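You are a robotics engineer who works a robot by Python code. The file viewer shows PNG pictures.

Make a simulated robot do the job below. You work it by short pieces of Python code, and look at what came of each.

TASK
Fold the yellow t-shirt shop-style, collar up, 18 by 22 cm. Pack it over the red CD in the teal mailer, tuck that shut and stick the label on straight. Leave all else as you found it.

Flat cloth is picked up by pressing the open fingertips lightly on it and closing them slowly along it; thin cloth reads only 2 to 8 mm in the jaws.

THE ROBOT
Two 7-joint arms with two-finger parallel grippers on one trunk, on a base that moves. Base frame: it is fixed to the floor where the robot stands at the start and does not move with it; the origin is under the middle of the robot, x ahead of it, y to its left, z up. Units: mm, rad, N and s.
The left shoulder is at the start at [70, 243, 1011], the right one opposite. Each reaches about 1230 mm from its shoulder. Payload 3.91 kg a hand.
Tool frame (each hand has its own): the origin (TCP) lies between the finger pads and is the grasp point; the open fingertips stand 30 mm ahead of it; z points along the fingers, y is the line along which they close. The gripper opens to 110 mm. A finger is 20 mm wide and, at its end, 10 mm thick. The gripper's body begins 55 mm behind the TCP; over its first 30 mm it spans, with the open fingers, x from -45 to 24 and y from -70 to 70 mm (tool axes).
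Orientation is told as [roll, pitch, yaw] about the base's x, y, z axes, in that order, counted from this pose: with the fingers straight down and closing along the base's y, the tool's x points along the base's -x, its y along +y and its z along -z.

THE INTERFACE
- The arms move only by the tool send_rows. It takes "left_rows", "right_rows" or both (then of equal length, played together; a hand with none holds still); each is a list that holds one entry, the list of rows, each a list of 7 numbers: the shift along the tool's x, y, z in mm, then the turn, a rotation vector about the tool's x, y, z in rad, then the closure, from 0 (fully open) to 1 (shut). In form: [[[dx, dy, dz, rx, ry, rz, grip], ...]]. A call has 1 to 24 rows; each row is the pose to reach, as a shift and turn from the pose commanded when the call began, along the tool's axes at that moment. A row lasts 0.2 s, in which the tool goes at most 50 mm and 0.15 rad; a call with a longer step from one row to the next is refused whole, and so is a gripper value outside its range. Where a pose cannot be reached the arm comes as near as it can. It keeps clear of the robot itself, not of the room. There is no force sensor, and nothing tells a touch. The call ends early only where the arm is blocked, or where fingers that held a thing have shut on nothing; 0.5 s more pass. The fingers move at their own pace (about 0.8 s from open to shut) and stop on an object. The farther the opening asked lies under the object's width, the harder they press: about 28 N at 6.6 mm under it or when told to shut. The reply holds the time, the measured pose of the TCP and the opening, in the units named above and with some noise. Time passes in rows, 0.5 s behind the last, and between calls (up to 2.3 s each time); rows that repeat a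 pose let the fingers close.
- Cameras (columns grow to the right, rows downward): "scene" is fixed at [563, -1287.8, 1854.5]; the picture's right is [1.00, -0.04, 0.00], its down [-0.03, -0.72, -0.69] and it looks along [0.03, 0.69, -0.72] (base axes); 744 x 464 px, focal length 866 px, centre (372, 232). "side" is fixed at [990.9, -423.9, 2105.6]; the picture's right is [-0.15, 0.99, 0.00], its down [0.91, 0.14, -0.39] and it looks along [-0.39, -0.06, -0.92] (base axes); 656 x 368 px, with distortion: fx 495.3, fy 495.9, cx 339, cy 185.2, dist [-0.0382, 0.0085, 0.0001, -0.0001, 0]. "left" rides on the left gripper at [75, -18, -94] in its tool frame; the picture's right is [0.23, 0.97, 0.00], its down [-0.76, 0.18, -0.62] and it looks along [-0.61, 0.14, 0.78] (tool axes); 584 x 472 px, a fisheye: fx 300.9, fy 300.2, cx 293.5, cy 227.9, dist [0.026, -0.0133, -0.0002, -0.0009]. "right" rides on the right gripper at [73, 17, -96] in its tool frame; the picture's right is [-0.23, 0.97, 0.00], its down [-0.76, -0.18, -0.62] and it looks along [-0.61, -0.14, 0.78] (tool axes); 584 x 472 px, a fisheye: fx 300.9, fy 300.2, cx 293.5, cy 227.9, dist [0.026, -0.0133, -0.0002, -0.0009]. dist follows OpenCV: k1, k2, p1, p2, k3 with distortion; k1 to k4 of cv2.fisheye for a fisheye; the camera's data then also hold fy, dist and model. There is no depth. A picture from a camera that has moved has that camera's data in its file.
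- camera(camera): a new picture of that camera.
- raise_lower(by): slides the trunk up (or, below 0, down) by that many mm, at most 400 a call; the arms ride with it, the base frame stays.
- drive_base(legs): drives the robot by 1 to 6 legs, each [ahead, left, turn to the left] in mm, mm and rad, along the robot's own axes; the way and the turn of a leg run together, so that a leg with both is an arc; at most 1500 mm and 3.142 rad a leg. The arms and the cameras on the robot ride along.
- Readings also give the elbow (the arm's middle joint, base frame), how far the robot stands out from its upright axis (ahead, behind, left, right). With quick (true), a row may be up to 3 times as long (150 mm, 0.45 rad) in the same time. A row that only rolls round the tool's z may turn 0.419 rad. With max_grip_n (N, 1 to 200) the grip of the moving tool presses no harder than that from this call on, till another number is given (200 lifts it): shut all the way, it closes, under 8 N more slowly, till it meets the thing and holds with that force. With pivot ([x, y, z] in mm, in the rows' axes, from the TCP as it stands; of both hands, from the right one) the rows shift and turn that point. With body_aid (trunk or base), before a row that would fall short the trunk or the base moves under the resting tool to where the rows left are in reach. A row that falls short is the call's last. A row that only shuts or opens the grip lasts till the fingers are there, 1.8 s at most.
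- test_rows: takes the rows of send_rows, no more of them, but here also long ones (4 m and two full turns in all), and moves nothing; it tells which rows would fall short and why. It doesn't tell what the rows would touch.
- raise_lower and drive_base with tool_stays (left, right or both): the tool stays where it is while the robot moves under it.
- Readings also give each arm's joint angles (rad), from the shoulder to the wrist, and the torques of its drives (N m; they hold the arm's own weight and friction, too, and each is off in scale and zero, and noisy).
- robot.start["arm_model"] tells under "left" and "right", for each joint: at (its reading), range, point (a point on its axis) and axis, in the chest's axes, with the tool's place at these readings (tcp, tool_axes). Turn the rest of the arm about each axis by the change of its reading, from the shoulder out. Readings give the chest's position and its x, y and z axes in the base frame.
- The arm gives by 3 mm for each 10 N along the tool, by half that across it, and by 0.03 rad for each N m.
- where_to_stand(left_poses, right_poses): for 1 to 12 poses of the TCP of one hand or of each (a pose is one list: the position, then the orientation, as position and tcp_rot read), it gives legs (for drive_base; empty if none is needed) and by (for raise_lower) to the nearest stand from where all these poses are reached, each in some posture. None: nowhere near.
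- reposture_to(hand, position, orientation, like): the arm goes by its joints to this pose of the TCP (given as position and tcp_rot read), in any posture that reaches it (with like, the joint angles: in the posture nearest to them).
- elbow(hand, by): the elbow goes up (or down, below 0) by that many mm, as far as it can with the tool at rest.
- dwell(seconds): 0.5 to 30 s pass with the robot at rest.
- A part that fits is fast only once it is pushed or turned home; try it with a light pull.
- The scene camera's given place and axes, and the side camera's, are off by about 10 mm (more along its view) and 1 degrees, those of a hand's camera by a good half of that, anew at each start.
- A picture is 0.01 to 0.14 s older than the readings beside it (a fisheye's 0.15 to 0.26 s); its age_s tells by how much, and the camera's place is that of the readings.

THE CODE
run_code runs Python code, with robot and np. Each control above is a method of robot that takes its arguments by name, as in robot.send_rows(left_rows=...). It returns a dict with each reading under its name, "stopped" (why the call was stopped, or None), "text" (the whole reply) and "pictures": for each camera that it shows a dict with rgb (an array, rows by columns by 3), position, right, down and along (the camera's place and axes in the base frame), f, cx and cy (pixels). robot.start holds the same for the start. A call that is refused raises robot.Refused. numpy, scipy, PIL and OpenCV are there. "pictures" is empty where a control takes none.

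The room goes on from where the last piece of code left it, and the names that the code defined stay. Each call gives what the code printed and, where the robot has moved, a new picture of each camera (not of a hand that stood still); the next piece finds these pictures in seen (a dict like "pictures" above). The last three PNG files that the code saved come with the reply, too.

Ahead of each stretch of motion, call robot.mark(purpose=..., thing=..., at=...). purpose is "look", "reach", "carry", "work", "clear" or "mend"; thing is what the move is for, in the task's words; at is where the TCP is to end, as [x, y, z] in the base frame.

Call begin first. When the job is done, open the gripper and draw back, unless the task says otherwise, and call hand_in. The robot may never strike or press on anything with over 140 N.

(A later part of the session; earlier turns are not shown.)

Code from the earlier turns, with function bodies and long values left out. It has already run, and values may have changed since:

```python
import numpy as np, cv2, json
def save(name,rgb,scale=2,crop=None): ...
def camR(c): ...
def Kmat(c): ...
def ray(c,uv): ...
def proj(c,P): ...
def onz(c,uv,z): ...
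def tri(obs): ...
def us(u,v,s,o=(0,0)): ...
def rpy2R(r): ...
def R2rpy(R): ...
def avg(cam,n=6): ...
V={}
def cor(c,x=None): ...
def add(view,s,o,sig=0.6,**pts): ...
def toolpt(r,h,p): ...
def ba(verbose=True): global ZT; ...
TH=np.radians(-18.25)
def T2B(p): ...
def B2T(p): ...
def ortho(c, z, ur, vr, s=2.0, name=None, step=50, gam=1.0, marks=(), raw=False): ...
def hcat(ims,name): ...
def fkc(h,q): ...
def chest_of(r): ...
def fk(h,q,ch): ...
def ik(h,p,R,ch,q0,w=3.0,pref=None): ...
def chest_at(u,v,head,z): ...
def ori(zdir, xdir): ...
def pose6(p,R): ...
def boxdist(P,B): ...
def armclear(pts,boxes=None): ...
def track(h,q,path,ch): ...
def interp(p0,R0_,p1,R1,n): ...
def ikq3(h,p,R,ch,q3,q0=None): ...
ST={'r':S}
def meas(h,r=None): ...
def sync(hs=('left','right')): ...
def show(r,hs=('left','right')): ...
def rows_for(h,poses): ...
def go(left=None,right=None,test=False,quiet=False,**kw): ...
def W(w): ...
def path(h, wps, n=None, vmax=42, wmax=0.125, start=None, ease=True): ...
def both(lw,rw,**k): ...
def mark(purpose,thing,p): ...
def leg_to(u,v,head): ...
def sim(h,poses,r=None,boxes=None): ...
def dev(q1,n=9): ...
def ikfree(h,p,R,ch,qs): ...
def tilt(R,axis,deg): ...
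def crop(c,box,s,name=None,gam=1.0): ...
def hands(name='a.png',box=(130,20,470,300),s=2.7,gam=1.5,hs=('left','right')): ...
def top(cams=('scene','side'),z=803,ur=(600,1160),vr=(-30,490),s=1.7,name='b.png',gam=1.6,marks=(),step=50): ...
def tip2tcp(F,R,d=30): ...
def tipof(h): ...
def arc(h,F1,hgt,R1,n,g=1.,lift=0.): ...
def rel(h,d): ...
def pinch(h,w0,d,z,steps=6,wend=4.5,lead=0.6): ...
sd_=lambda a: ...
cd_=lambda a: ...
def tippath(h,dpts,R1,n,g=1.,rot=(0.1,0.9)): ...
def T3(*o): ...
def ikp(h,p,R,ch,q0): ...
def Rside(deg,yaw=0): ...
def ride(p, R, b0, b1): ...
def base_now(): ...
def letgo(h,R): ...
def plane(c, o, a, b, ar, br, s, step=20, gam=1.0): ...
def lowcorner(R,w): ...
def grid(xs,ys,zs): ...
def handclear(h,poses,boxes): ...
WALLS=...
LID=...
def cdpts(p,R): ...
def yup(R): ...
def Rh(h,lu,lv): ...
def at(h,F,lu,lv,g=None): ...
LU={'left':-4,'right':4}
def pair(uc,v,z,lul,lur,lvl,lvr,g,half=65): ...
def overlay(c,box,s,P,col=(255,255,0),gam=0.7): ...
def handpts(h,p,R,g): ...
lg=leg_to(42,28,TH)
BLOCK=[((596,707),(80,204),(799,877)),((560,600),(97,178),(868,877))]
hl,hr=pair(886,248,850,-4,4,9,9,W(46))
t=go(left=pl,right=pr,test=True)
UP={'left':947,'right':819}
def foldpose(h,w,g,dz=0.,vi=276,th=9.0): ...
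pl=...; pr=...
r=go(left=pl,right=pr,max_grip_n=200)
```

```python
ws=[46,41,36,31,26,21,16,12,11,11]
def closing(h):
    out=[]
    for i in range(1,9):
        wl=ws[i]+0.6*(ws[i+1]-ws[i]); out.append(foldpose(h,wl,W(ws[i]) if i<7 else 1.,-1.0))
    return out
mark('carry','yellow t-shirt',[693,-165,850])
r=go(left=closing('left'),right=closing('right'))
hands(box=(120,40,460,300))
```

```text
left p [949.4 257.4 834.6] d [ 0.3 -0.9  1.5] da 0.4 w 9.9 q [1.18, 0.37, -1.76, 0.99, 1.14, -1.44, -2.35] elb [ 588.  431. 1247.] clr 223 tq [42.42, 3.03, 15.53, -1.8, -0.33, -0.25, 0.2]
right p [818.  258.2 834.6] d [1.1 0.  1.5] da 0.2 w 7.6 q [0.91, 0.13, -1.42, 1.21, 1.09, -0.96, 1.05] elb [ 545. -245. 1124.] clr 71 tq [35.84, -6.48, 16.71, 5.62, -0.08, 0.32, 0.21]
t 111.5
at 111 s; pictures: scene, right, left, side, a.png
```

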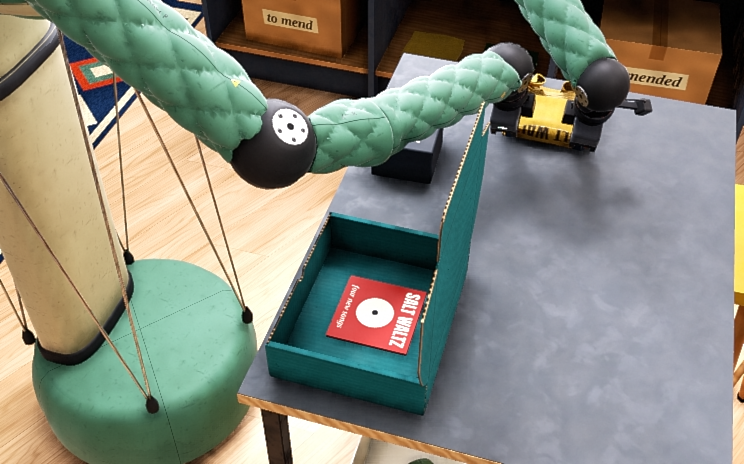

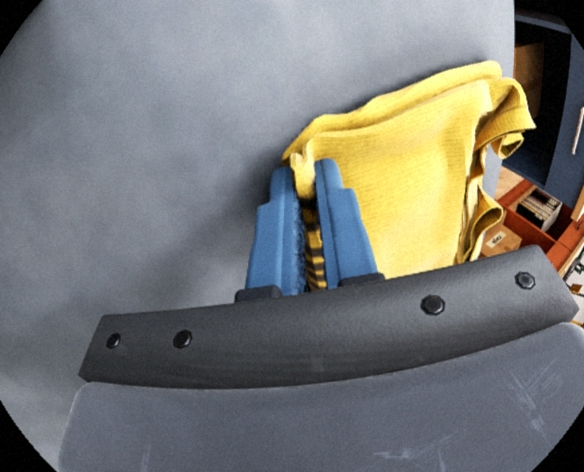

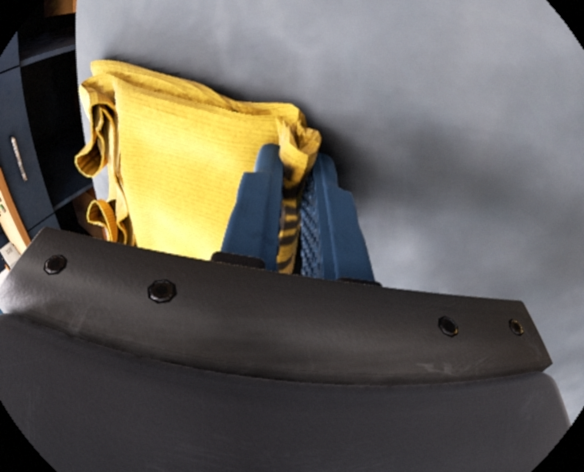

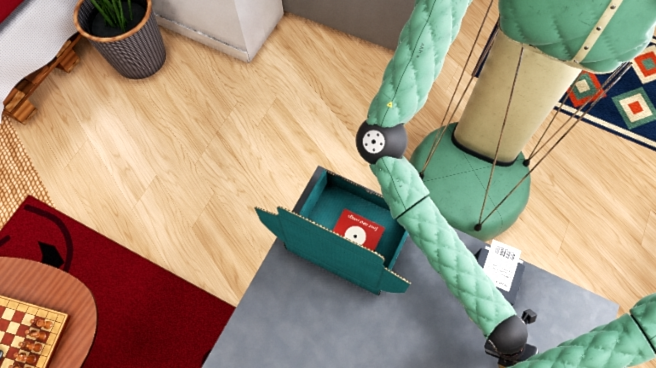

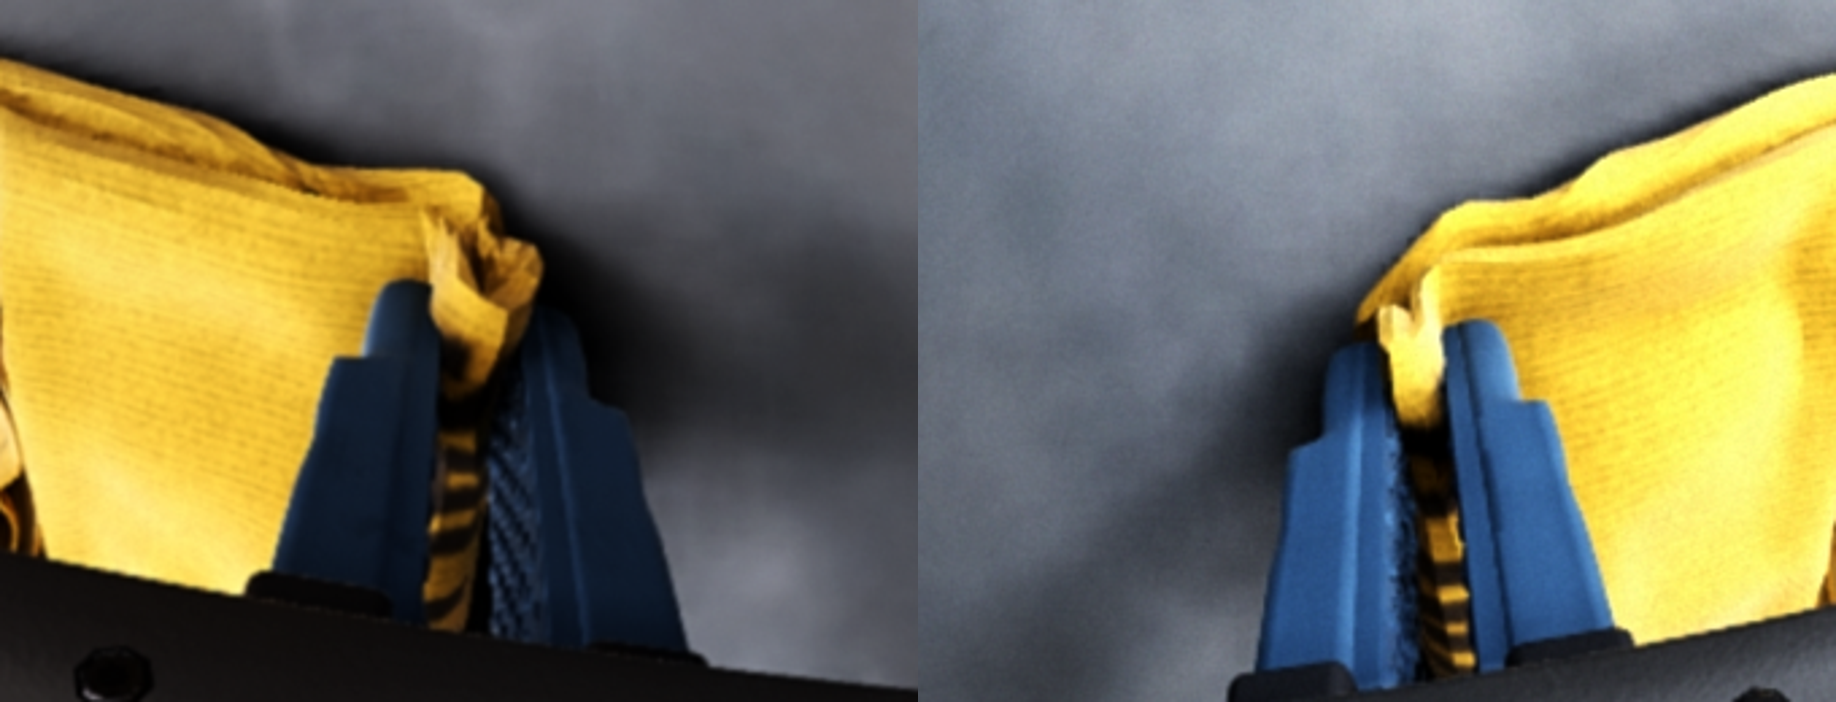

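```python
def pairs(keys,**k):
    P=[pair(*a,half=64) for a in keys]; return both([p[0] for p in P],[p[1] for p in P],**k)
pl,pr=pairs([(883,258,845,-4,4,25,25,1),(880,205,925,-2,6,22,22,1),(868,135,1015,3,10,12,12,1),(825,50,1090,10,15,2,2,1)],vmax=26)
print(len(pl),min(handclear('right',pr,LID+BLOCK)),min(handclear('left',pl,LID))); sim('left',pl); sim('right',pr); t=go(left=pl,right=pr,test=True); print(t)
if t.startswith('every'):
    r=go(left=pl,right=pr)
    for c in ['scene','side','left','right']: V[c],_=avg(c,2)
    hcat([crop(V['scene'],(420,0,620,230),4.5,gam=1.3),crop(V['side'],(380,230,560,368),5,gam=1.2)],'h1.png')
    hcat([crop(V['left'],(130,40,470,300),2.7,gam=1.3),crop(V['right'],(130,40,470,300),2.7,gam=1.3)],'h2.png')
```

```text
16 57 102
sim left clr 171 err 0 [1.36, 0.45, -1.54, 1.59, 1.2, -1.47, -1.99] [ 608.  479. 1343.]
sim right clr 54 err 0 [1.22, 0.51, -1.45, 1.93, 1.01, -1.54, 1.39] [ 581. -442. 1287.]
every row is in reach
left p [ 882.6   48.6 1120.8] d [-1.2 -0.3  1.3] da 0.3 w 9.2 q [1.37, 0.47, -1.54, 1.62, 1.2, -1.48, -1.98] elb [ 600.  482. 1350.] clr 177 tq [42.82, 1.73, 24.05, -0.17, -0.36, 0.13, 0.15]
right p [ 752.9   48.1 1119.3] d [-0.3 -0.9  0.3] da 0.4 w 7.4 q [1.22, 0.51, -1.44, 1.95, 1.01, -1.56, 1.41] elb [ 577. -446. 1288.] clr 151 tq [36.87, 0.93, 25.51, 3.44, -0.36, -0.27, 0.2]
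t 115.7
at 117 s; pictures: scene, right, left, side, h1.png, h2.png
```

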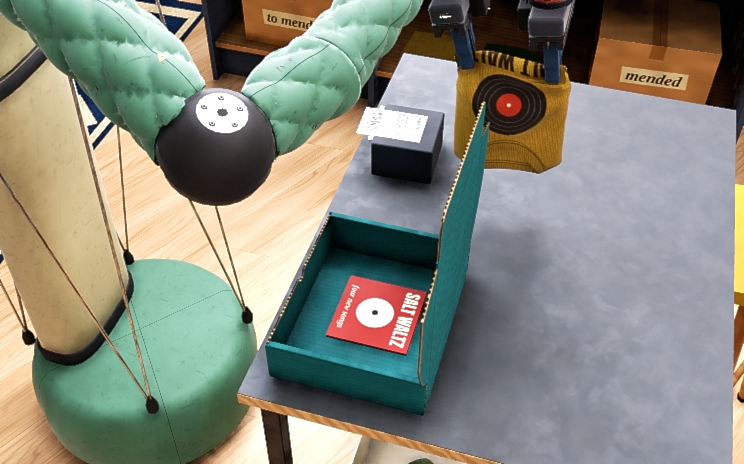

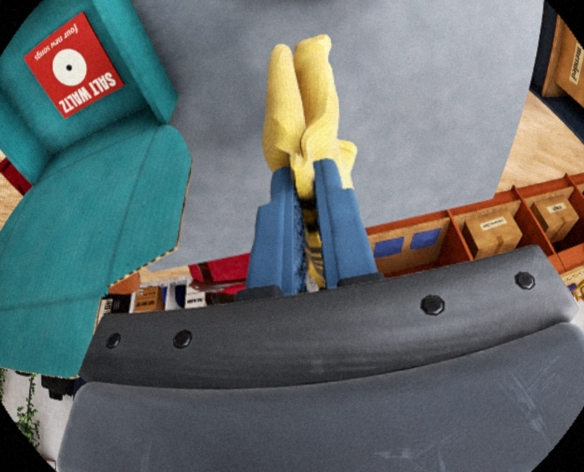

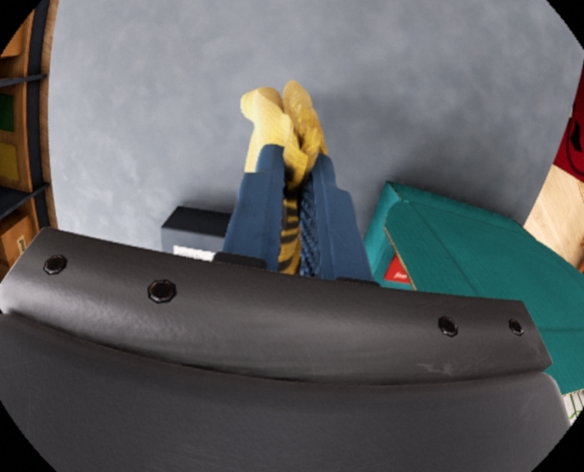

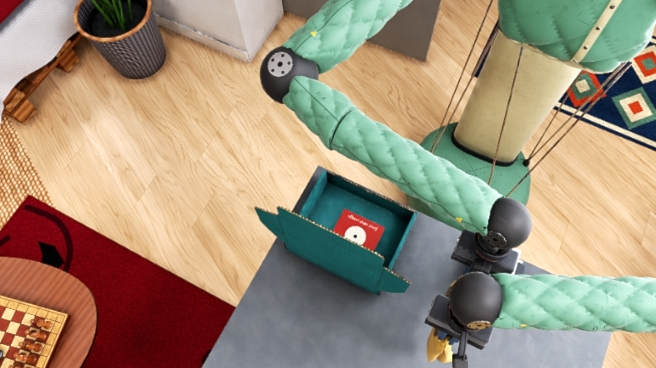

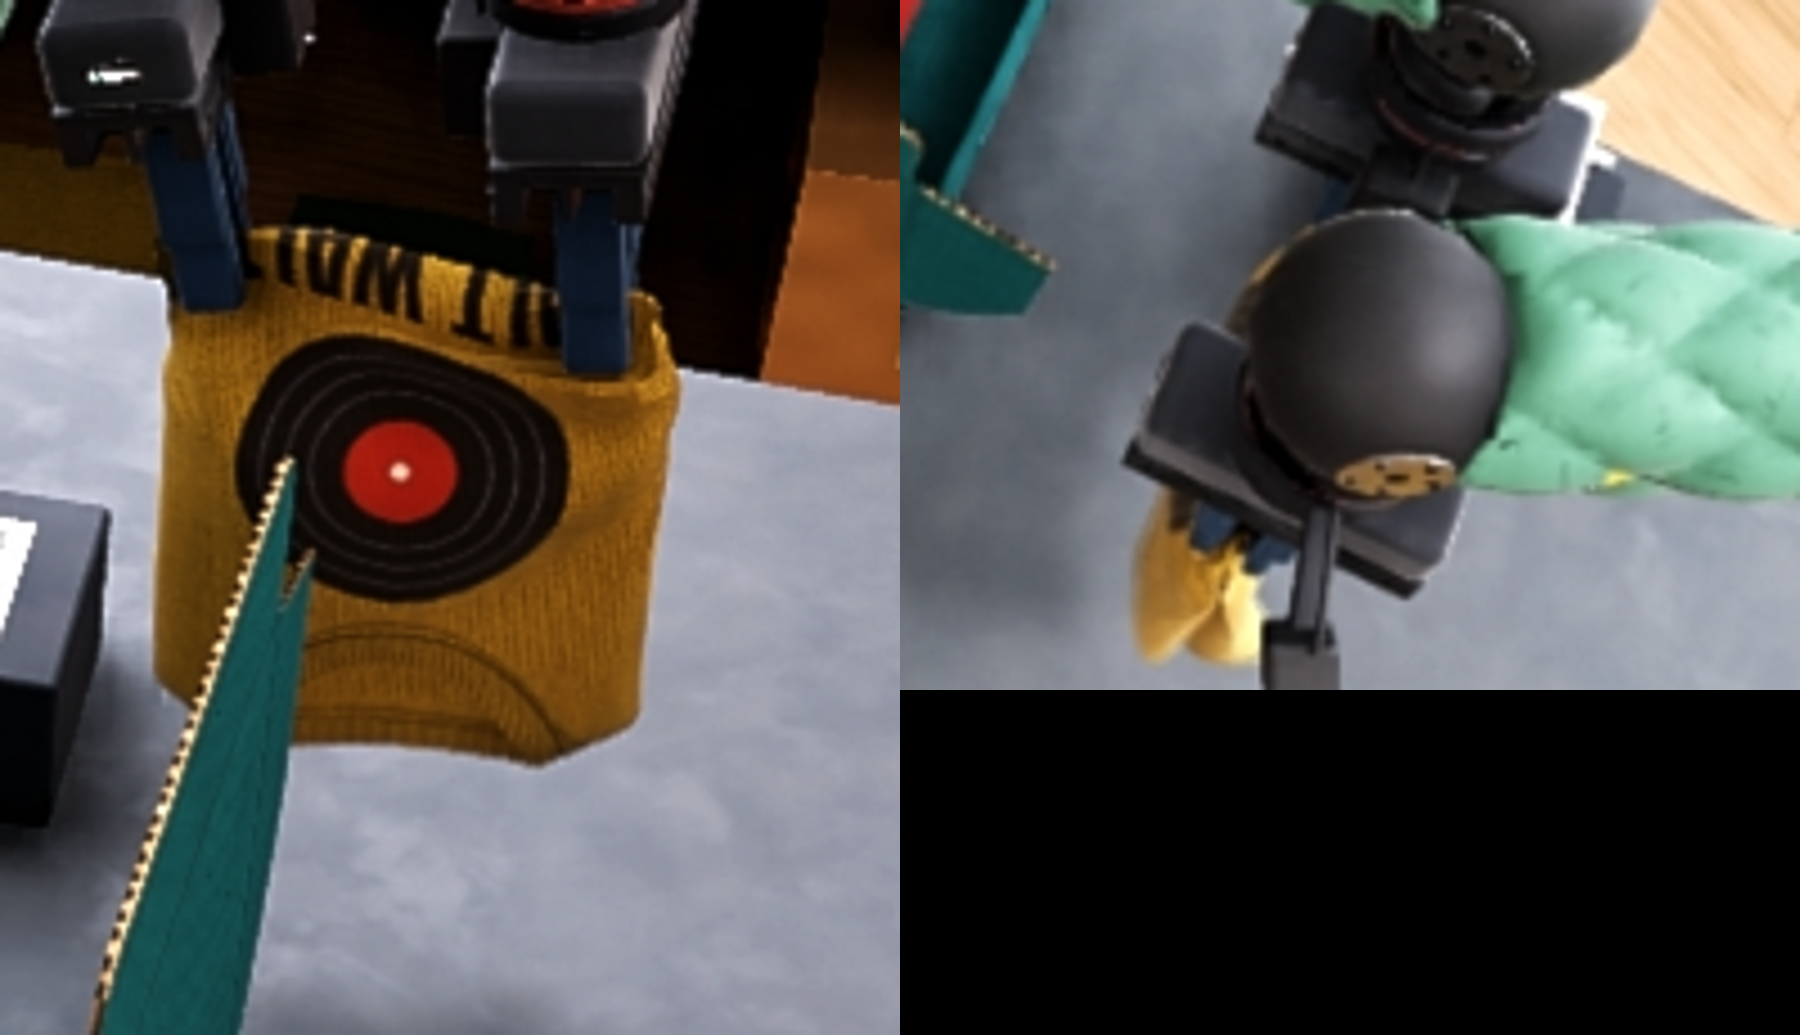

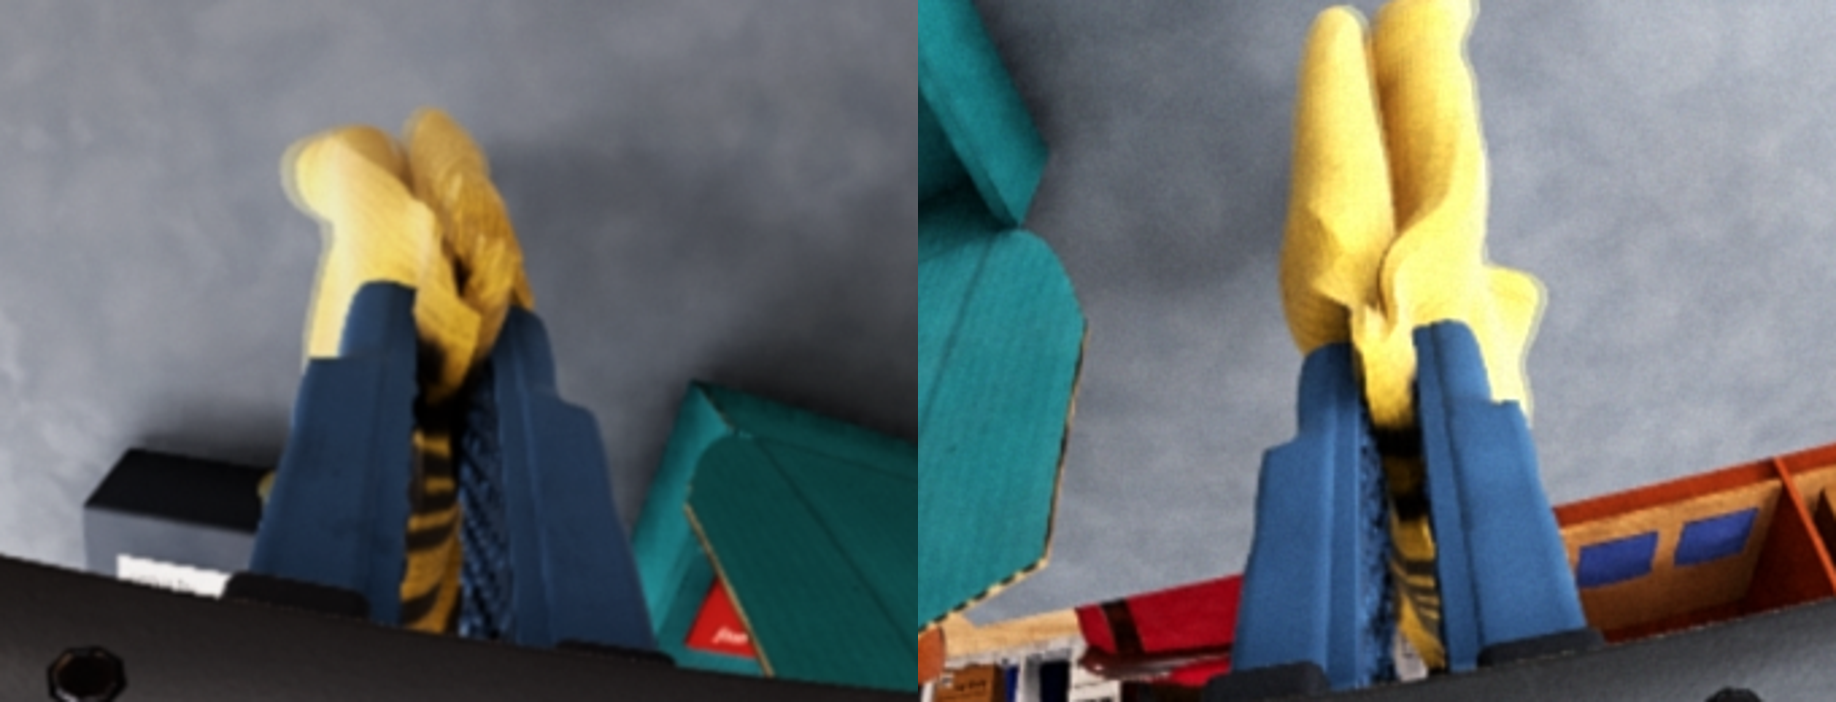

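```python
V['scene'],_=avg('scene',3)
hcat([plane(V['scene'],(0,v_,0),(1,0,0),(0,0,1),(700,950),(840,1130),3,gam=0.8) for v_ in (25,40)],'h1.png')
for c,uv in [('right',(280,46)),('right',(325,37)),('right',(355,146)),('left',(293,81)),('left',(243,100))]:
    print(c,uv,B2T(onz(cor(V[c]),uv,905)))
```

```text
right (280, 46) [755.9  51.9 905. ]
right (325, 37) [757.4  95.2 905. ]
right (355, 146) [900.4 108.7 905. ]
left (293, 81) [923.2  58.1 905. ]
left (243, 100) [893.9 104.2 905. ]
at 118 s; pictures: h1.png
```

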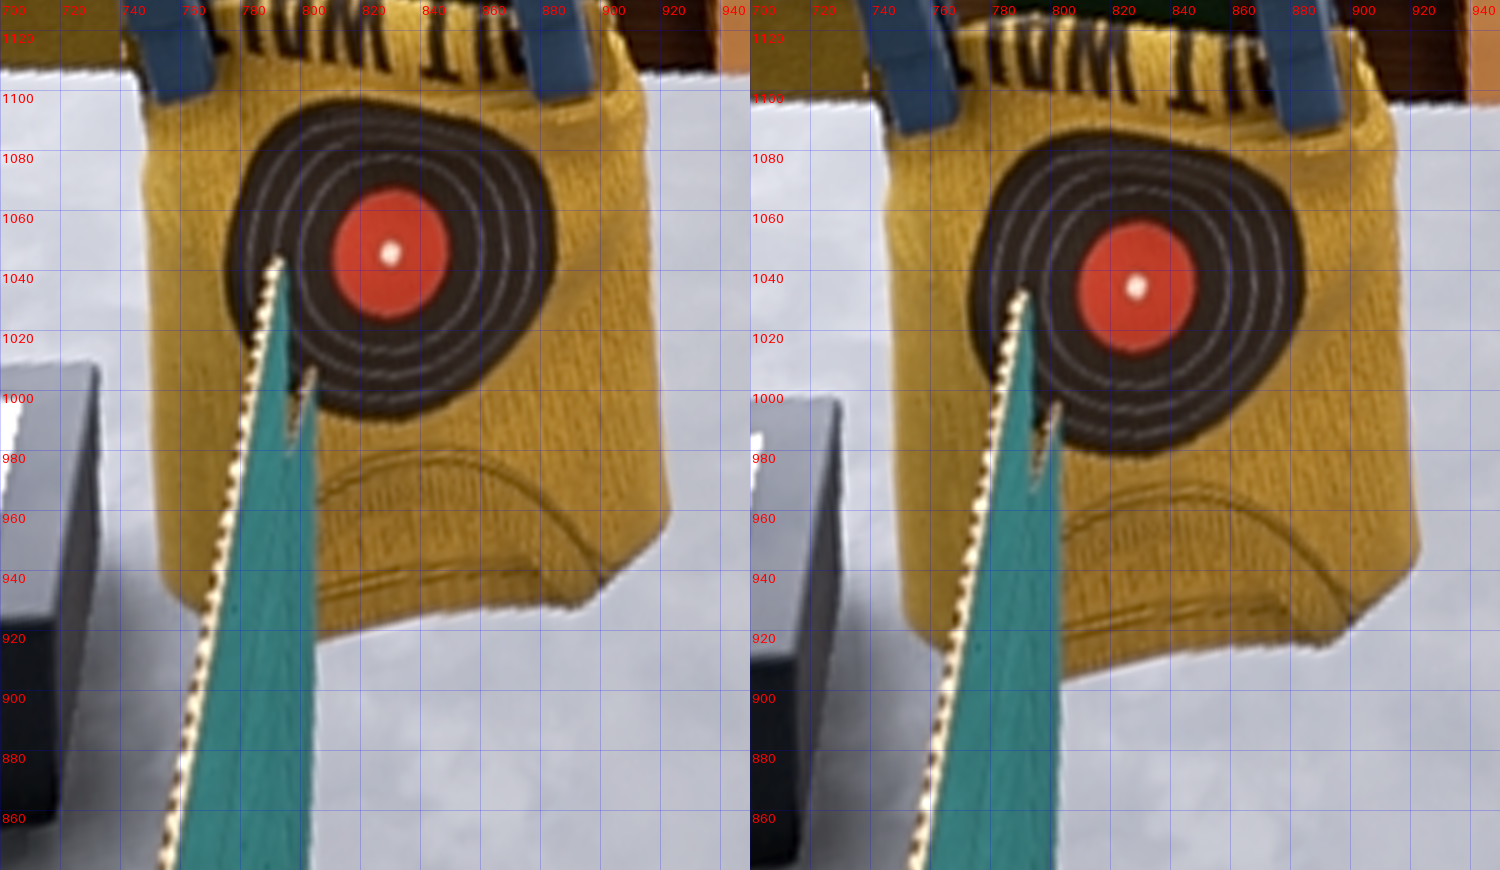

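```python
def pair2(uc,v,z,lul=23,lur=26,lvl=0,lvr=0,g=1.,half=64,dz=0.,dv=0.):
    return at('left',(uc+half,v+dv/2,z+dz/2),lul,lvl,g),at('right',(uc-half,v-dv/2,z-dz/2),lur,lvr,g)
def pp2(P,**k): return both([p[0] for p in P],[p[1] for p in P],**k)
pl,pr=pp2([pair2(745,25,1097,17,21,dz=-3),pair2(694,-50,1100,21,25,dz=-7),pair2(688,-250,1100,dz=-9),pair2(688,-400,1095,dz=-9),pair2(688,-445,1085,dz=-9)],vmax=34)
print(len(pl),min(handclear('right',pr,LID+BLOCK)),min(handclear('left',pl,LID))); sim('left',pl); sim('right',pr); t=go(left=pl,right=pr,test=True); print(t)
if t.startswith('every'):
    r=go(left=pl,right=pr)
    for c in ['scene','side','left','right']: V[c],_=avg(c,2)
    hcat([crop(V['scene'],(220,180,480,464),3.5,gam=1.0),crop(V['side'],(220,120,420,300),5,gam=1.0)],'h1.png')
    hcat([crop(V['left'],(100,0,500,300),2.3,gam=1.0),crop(V['right'],(100,0,500,300),2.3,gam=1.0)],'h2.png')
```

```text
18 108 42
sim left clr 143 err 0 [1.3, -0.36, -1.61, 1.13, 0.91, -1.5, -1.62] [ 594.   49. 1317.]
sim right clr 156 err 0 [1.15, 1.56, -1.53, 2.29, 0.93, -0.99, 0.94] [ 162. -753. 1436.]
every row is in reach
left p [ 740.  -446.3 1108.8] d [-0.3 -1.3  0.7] da 0.3 w 9.2 q [1.31, -0.33, -1.6, 1.18, 0.92, -1.51, -1.6] elb [ 594.   59. 1321.] clr 155 tq [38.65, -3.92, 20.47, -0.12, -1.05, 0.04, 0.24]
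right p [ 612.  -448.  1114.3] d [ 1.1 -3.  -2.2] da 0.7 w 7.4 q [1.1, 1.55, -1.46, 2.31, 0.94, -1.01, 0.94] elb [ 158. -756. 1432.] clr 274 tq [12.88, 15.79, 21.68, 2.43, -0.34, -0.06, 0.12]
t 121.9
at 123 s; pictures: scene, right, left, side, h1.png, h2.png
```

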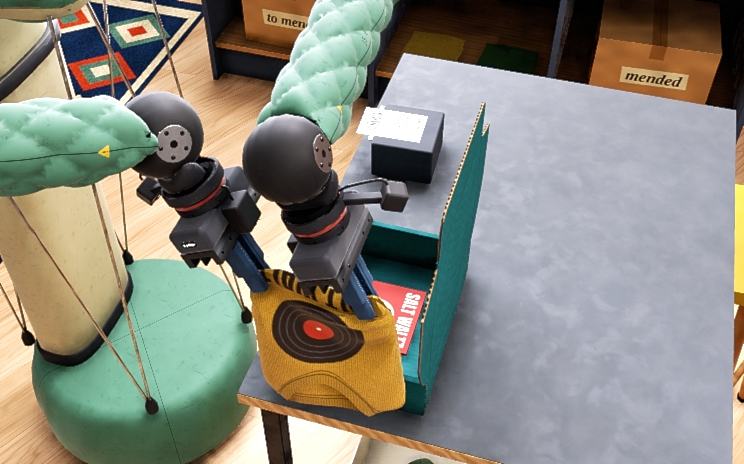

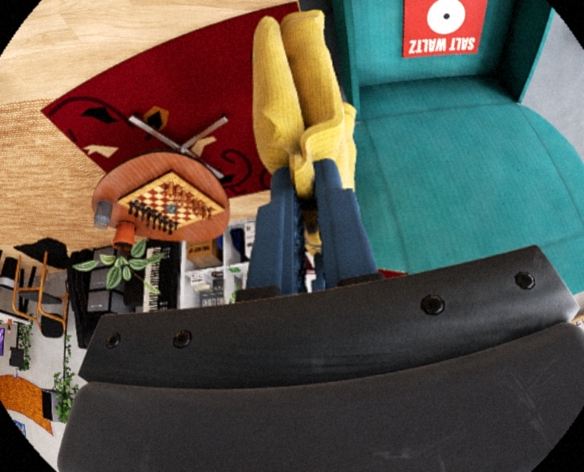

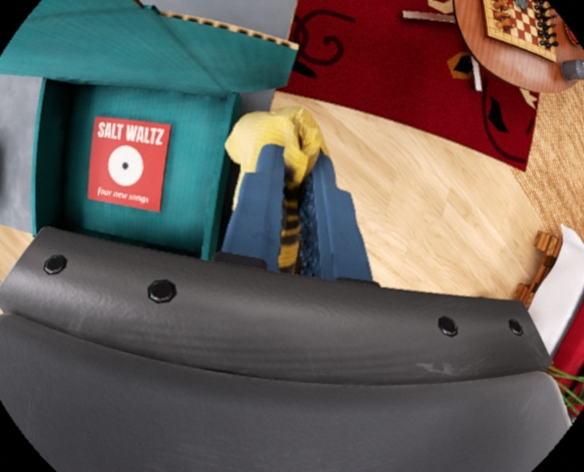

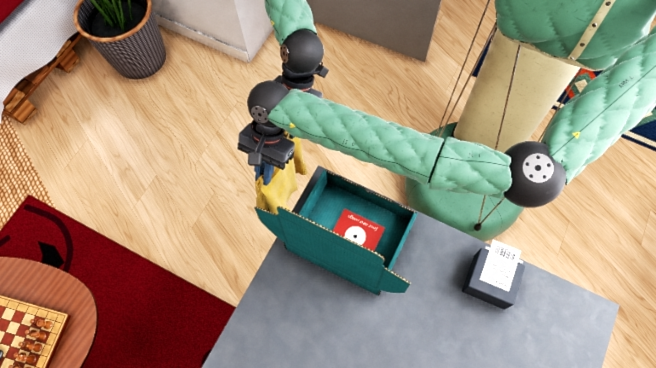

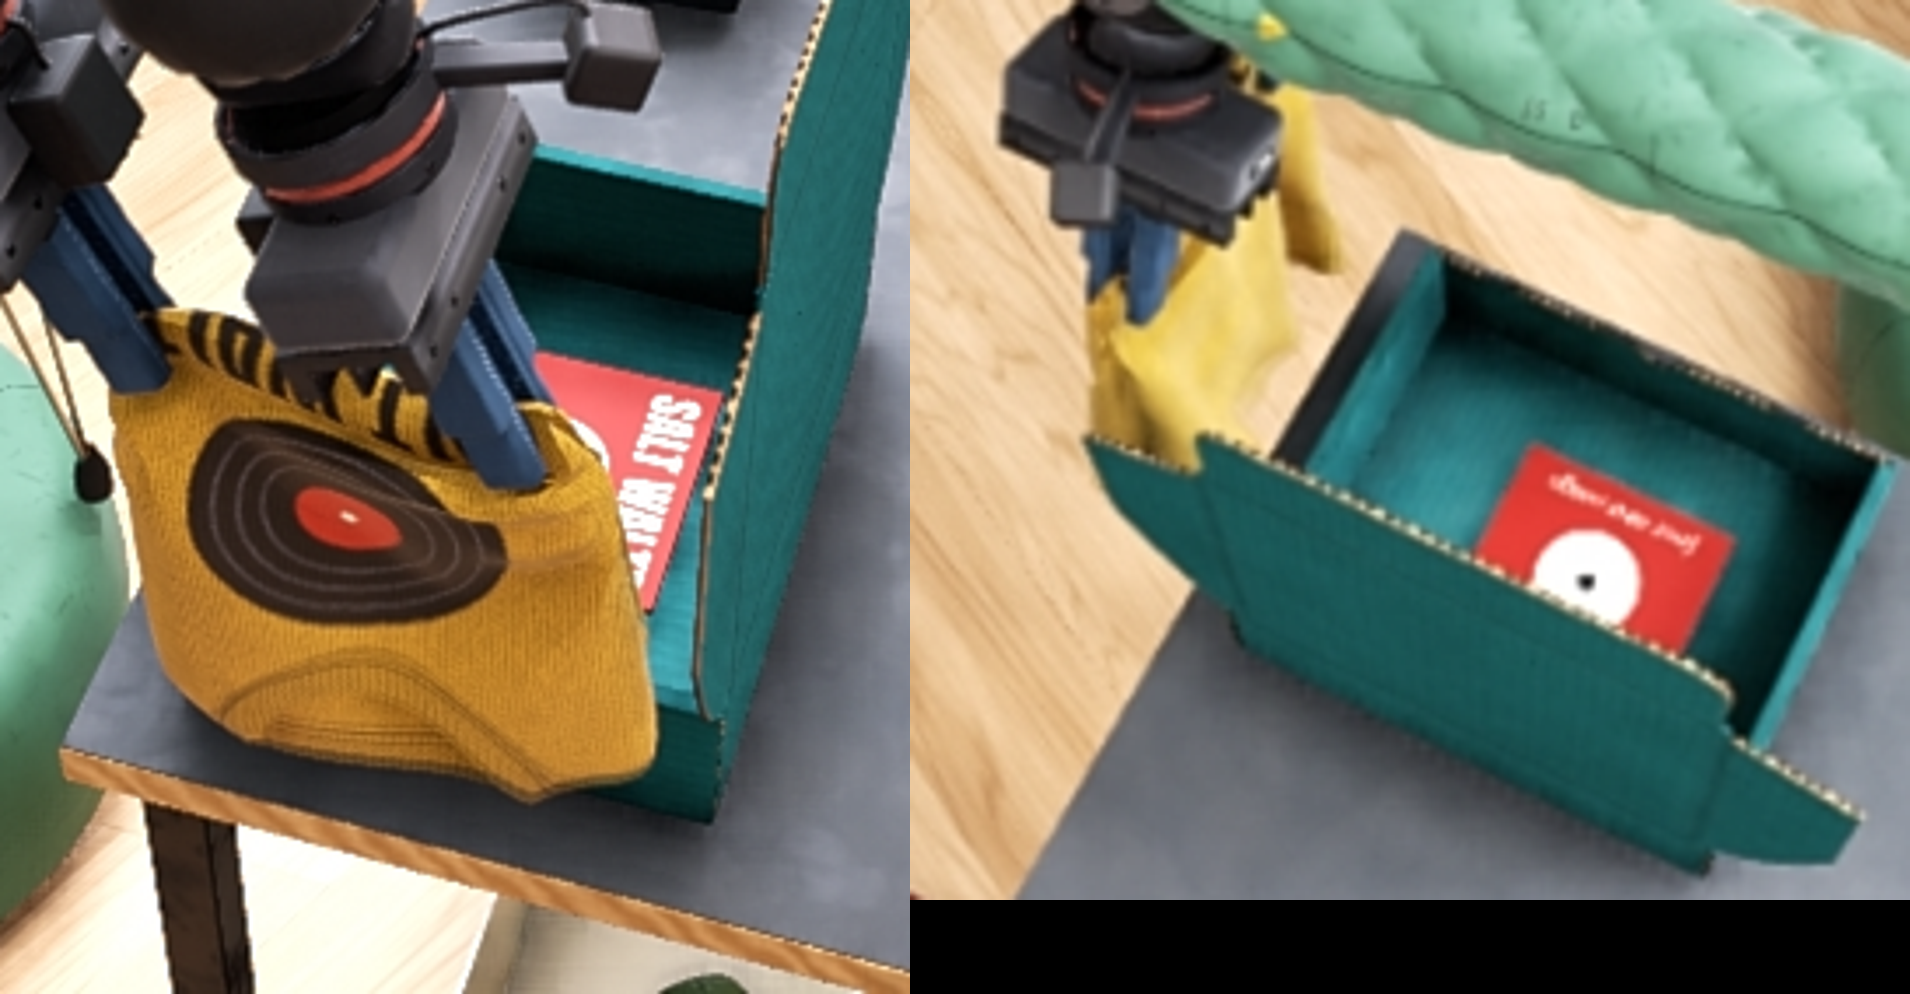

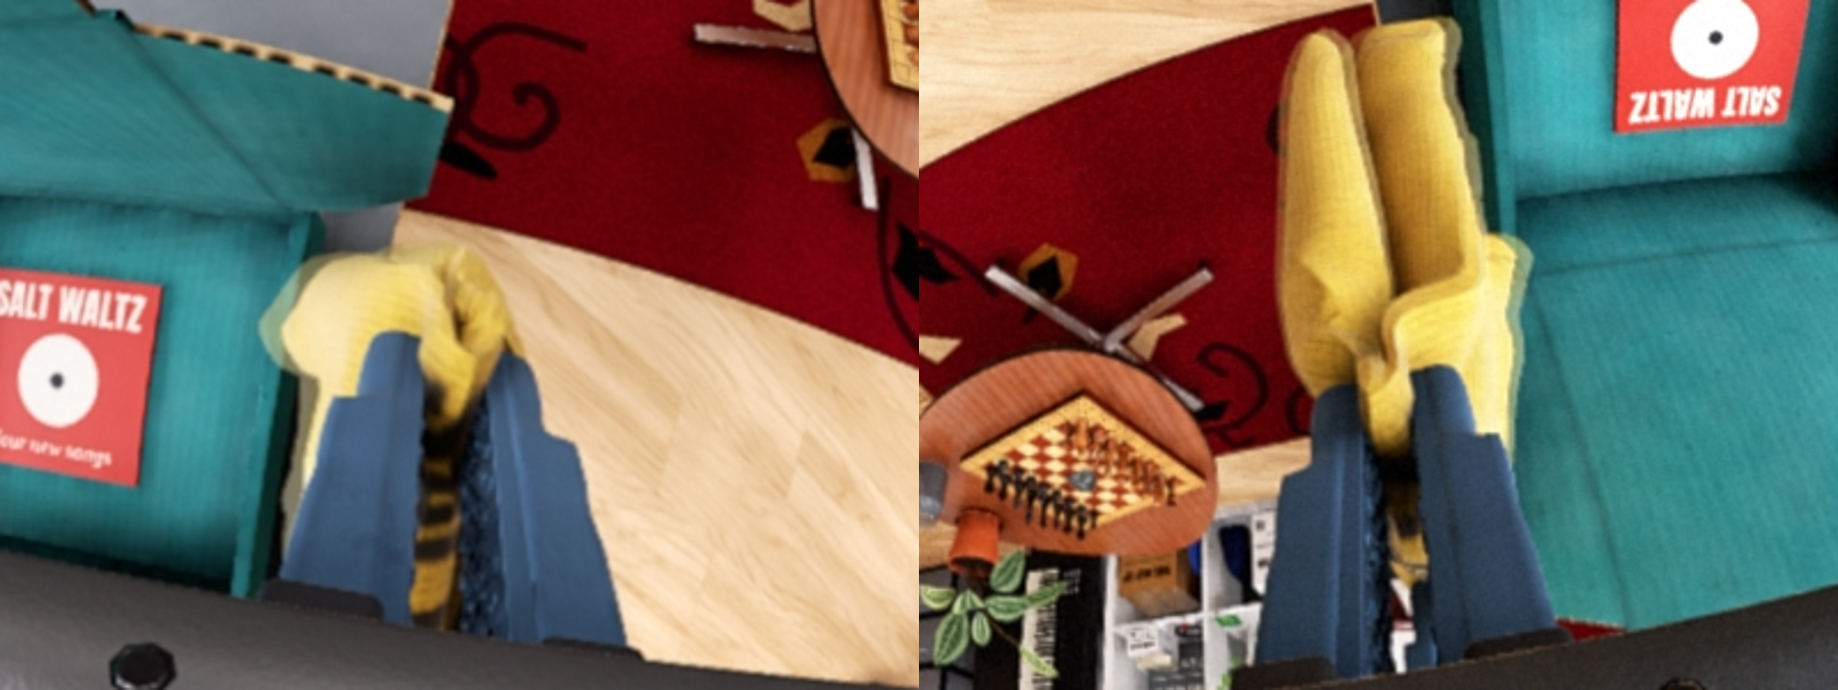

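```python
for c in ['scene','side','left','right']: V[c],_=avg(c,2)
cc=T3(('scene',(612,57),3.5,(220,180)),('side',(1085-910,195),5,(220,120))); print(cc)
p,R=meas('left'); print('tool',T2B(cc[0]-p)@R)
c=cor(V['scene']); o,d=ray(c,us(662,52,3.5,(220,180))); P=o+d*np.linalg.norm(T2B(cc[0])-o); print('outer',B2T(P),(P-T2B(p))@R)
hcat([plane(V['scene'],(0,v_,0),(1,0,0),(0,0,1),(570,840),(840,1130),3,gam=0.8) for v_ in (-445,)]+[ortho(V['side'],900,(570,840),(-480,-340),3,step=20),ortho(V['right'],900,(570,840),(-480,-340),3,step=20)],'h1.png')
```

```text
(array([ 768.1, -425.5, 1244.6]), [2.2, 2.2])
tool [  78.6  -20.7 -114.3]
outer [ 783.8 -421.  1245.4] [  93.4  -25.2 -108.9]
at 124 s; pictures: h1.png
```

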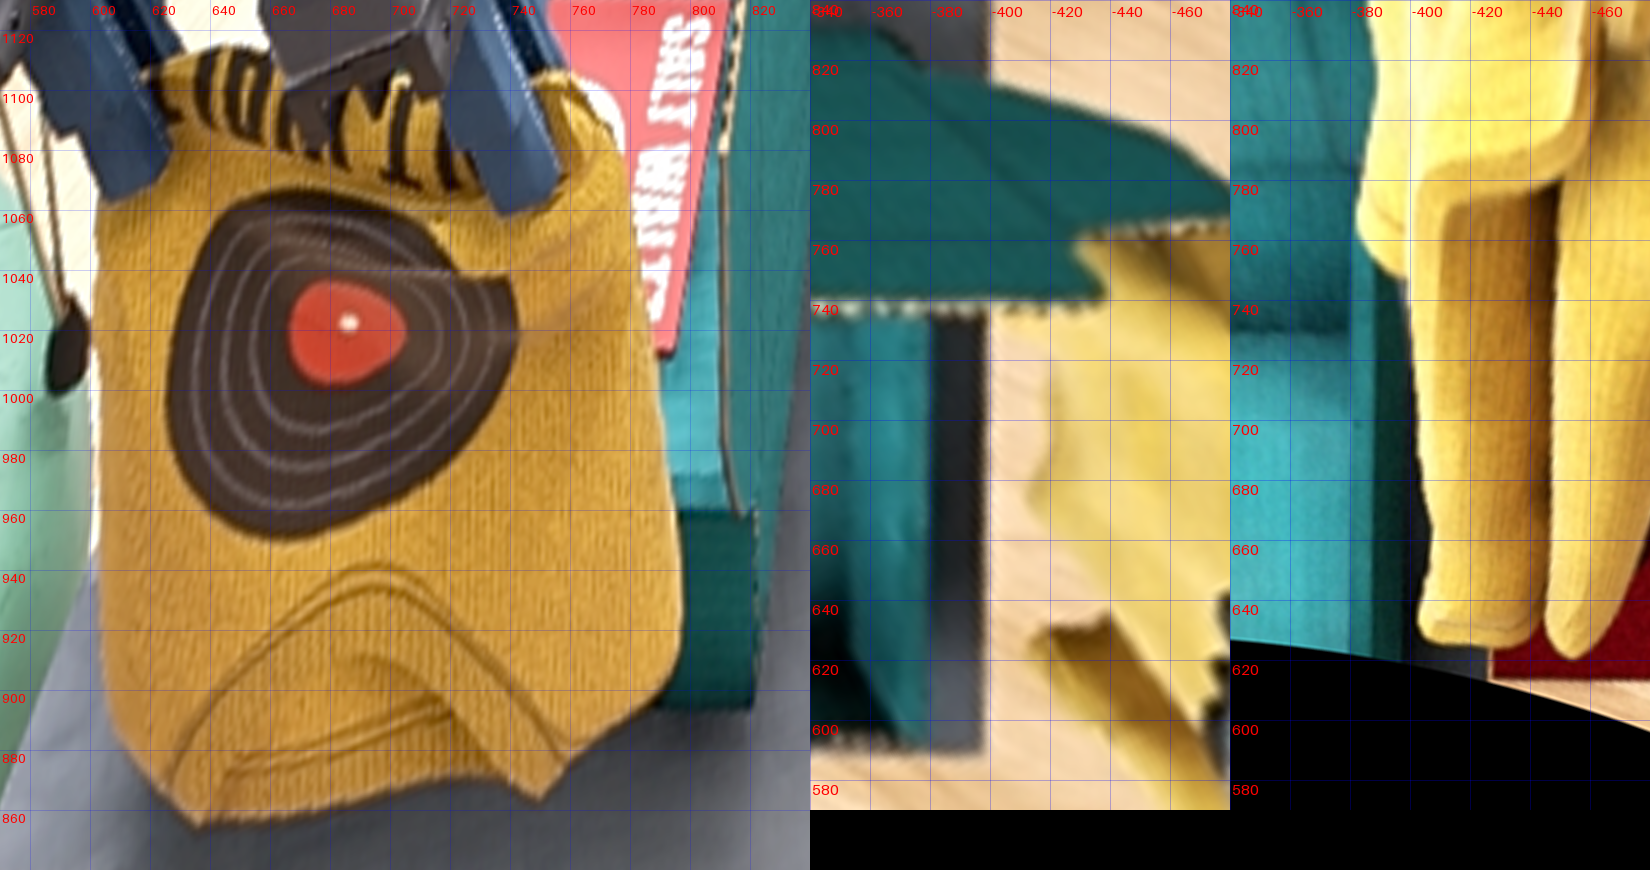

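```python
def handpts(h,p,R,g):
    w=110*(1-g); cy=19 if h=='right' else -21
    sph=np.array([(np.cos(a)*np.cos(b),np.sin(b),np.sin(a)*np.cos(b)) for a in np.linspace(0,2*np.pi,9)[:-1] for b in (-1.2,-.6,0,.6,1.2)])
    L=np.vstack([grid([-23,0,23],np.linspace(-62,62,7),[-55,-80,-110]),grid([-45],[-20,0,20],[-65,-100]),17*sph+[79,cy,-111],
        grid([-10,10],[-w/2-10,-w/2,w/2,w/2+10],[30,10,0]),grid([-11,11],[-w/2-14,w/2+14],[-5,-15,-25,-50]),
        np.array([(45*np.cos(a),45*np.sin(a),z) for a in np.linspace(0,2*np.pi,10) for z in (-125,-160,-195)])])
    return np.array(p,float)+B2T(L@R.T)
sync(['right'])
K=[pair2(688,-458,1045,21,24,dz=-7),pair2(688,-410,1014,19,22,-4,-4,dz=-5),pair2(689,-330,990,18,21,-10,-10,dz=-4,dv=-1),pair2(690,-270,962,18,21,-14,-14,dz=-2,dv=-2),pair2(690,-222,920,18,21,-14,-14,dz=-1,dv=-2)]
K2=[pair2(690,-188,872,18,21,-14,-14,dv=-1),pair2(690,-166,828,18,21,-14,-14)]
pl,pr=pp2(K,vmax=19)
print(len(pl),handclear('right',pr+[k[1] for k in K2],LID+WALLS),handclear('left',pl+[k[0] for k in K2],LID+WALLS)); sim('left',pl); sim('right',pr); t=go(left=pl+[k[0] for k in K2],right=pr+[k[1] for k in K2],test=True); print(t)
if t.startswith('every'):
    r=go(left=pl,right=pr)
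    for c in ['scene','side','left','right']: V[c],_=avg(c,2)
    hcat([crop(V['scene'],(240,170,480,430),3.7,gam=1.0),crop(V['side'],(240,130,440,310),5,gam=1.0)],'h1.png')
    hcat([crop(V['left'],(100,0,500,300),2.3,gam=1.0),crop(V['right'],(100,0,500,300),2.3,gam=1.0)],'h2.png')
```

```text
18 [174, 175, 175, 161, 147, 137, 131, 126, 124, 119, 113, 106, 98, 89, 79, 68, 56, 51, 25, 9] [47, 48, 47, 46, 25, 13, 10, 9, 8, 7, 7, 6, 6, 6, 6, 6, 6, 6, 6, 6]
sim left clr 72 err 0 [1.1, 0.16, -1.63, 1.57, 0.8, -1.17, -1.57] [ 594.  313. 1205.]
sim right clr 211 err 0 [0.95, 0.93, -1.61, 2.19, 0.54, -1.52, 1.34] [ 403. -634. 1243.]
every row is in reach
left p [ 745.4 -215.7  948.1] d [0.6 0.4 0.9] da 0.2 w 9.0 q [1.12, 0.16, -1.65, 1.59, 0.79, -1.18, -1.54] elb [ 596.  319. 1212.] clr 77 tq [39.01, -2.75, 22.1, 3.23, -0.52, 0.19, 0.19]
right p [ 618.6 -212.8  947.8] d [3.4 1.5 0.1] da 0.4 w 7.4 q [1.0, 0.94, -1.67, 2.2, 0.53, -1.51, 1.38] elb [ 407. -629. 1260.] clr 215 tq [24.33, 10.26, 18.85, 6.53, -0.55, -0.55, 0.12]
t 129.1
at 129 s; pictures: scene, right, left, side, h1.png, h2.png
```

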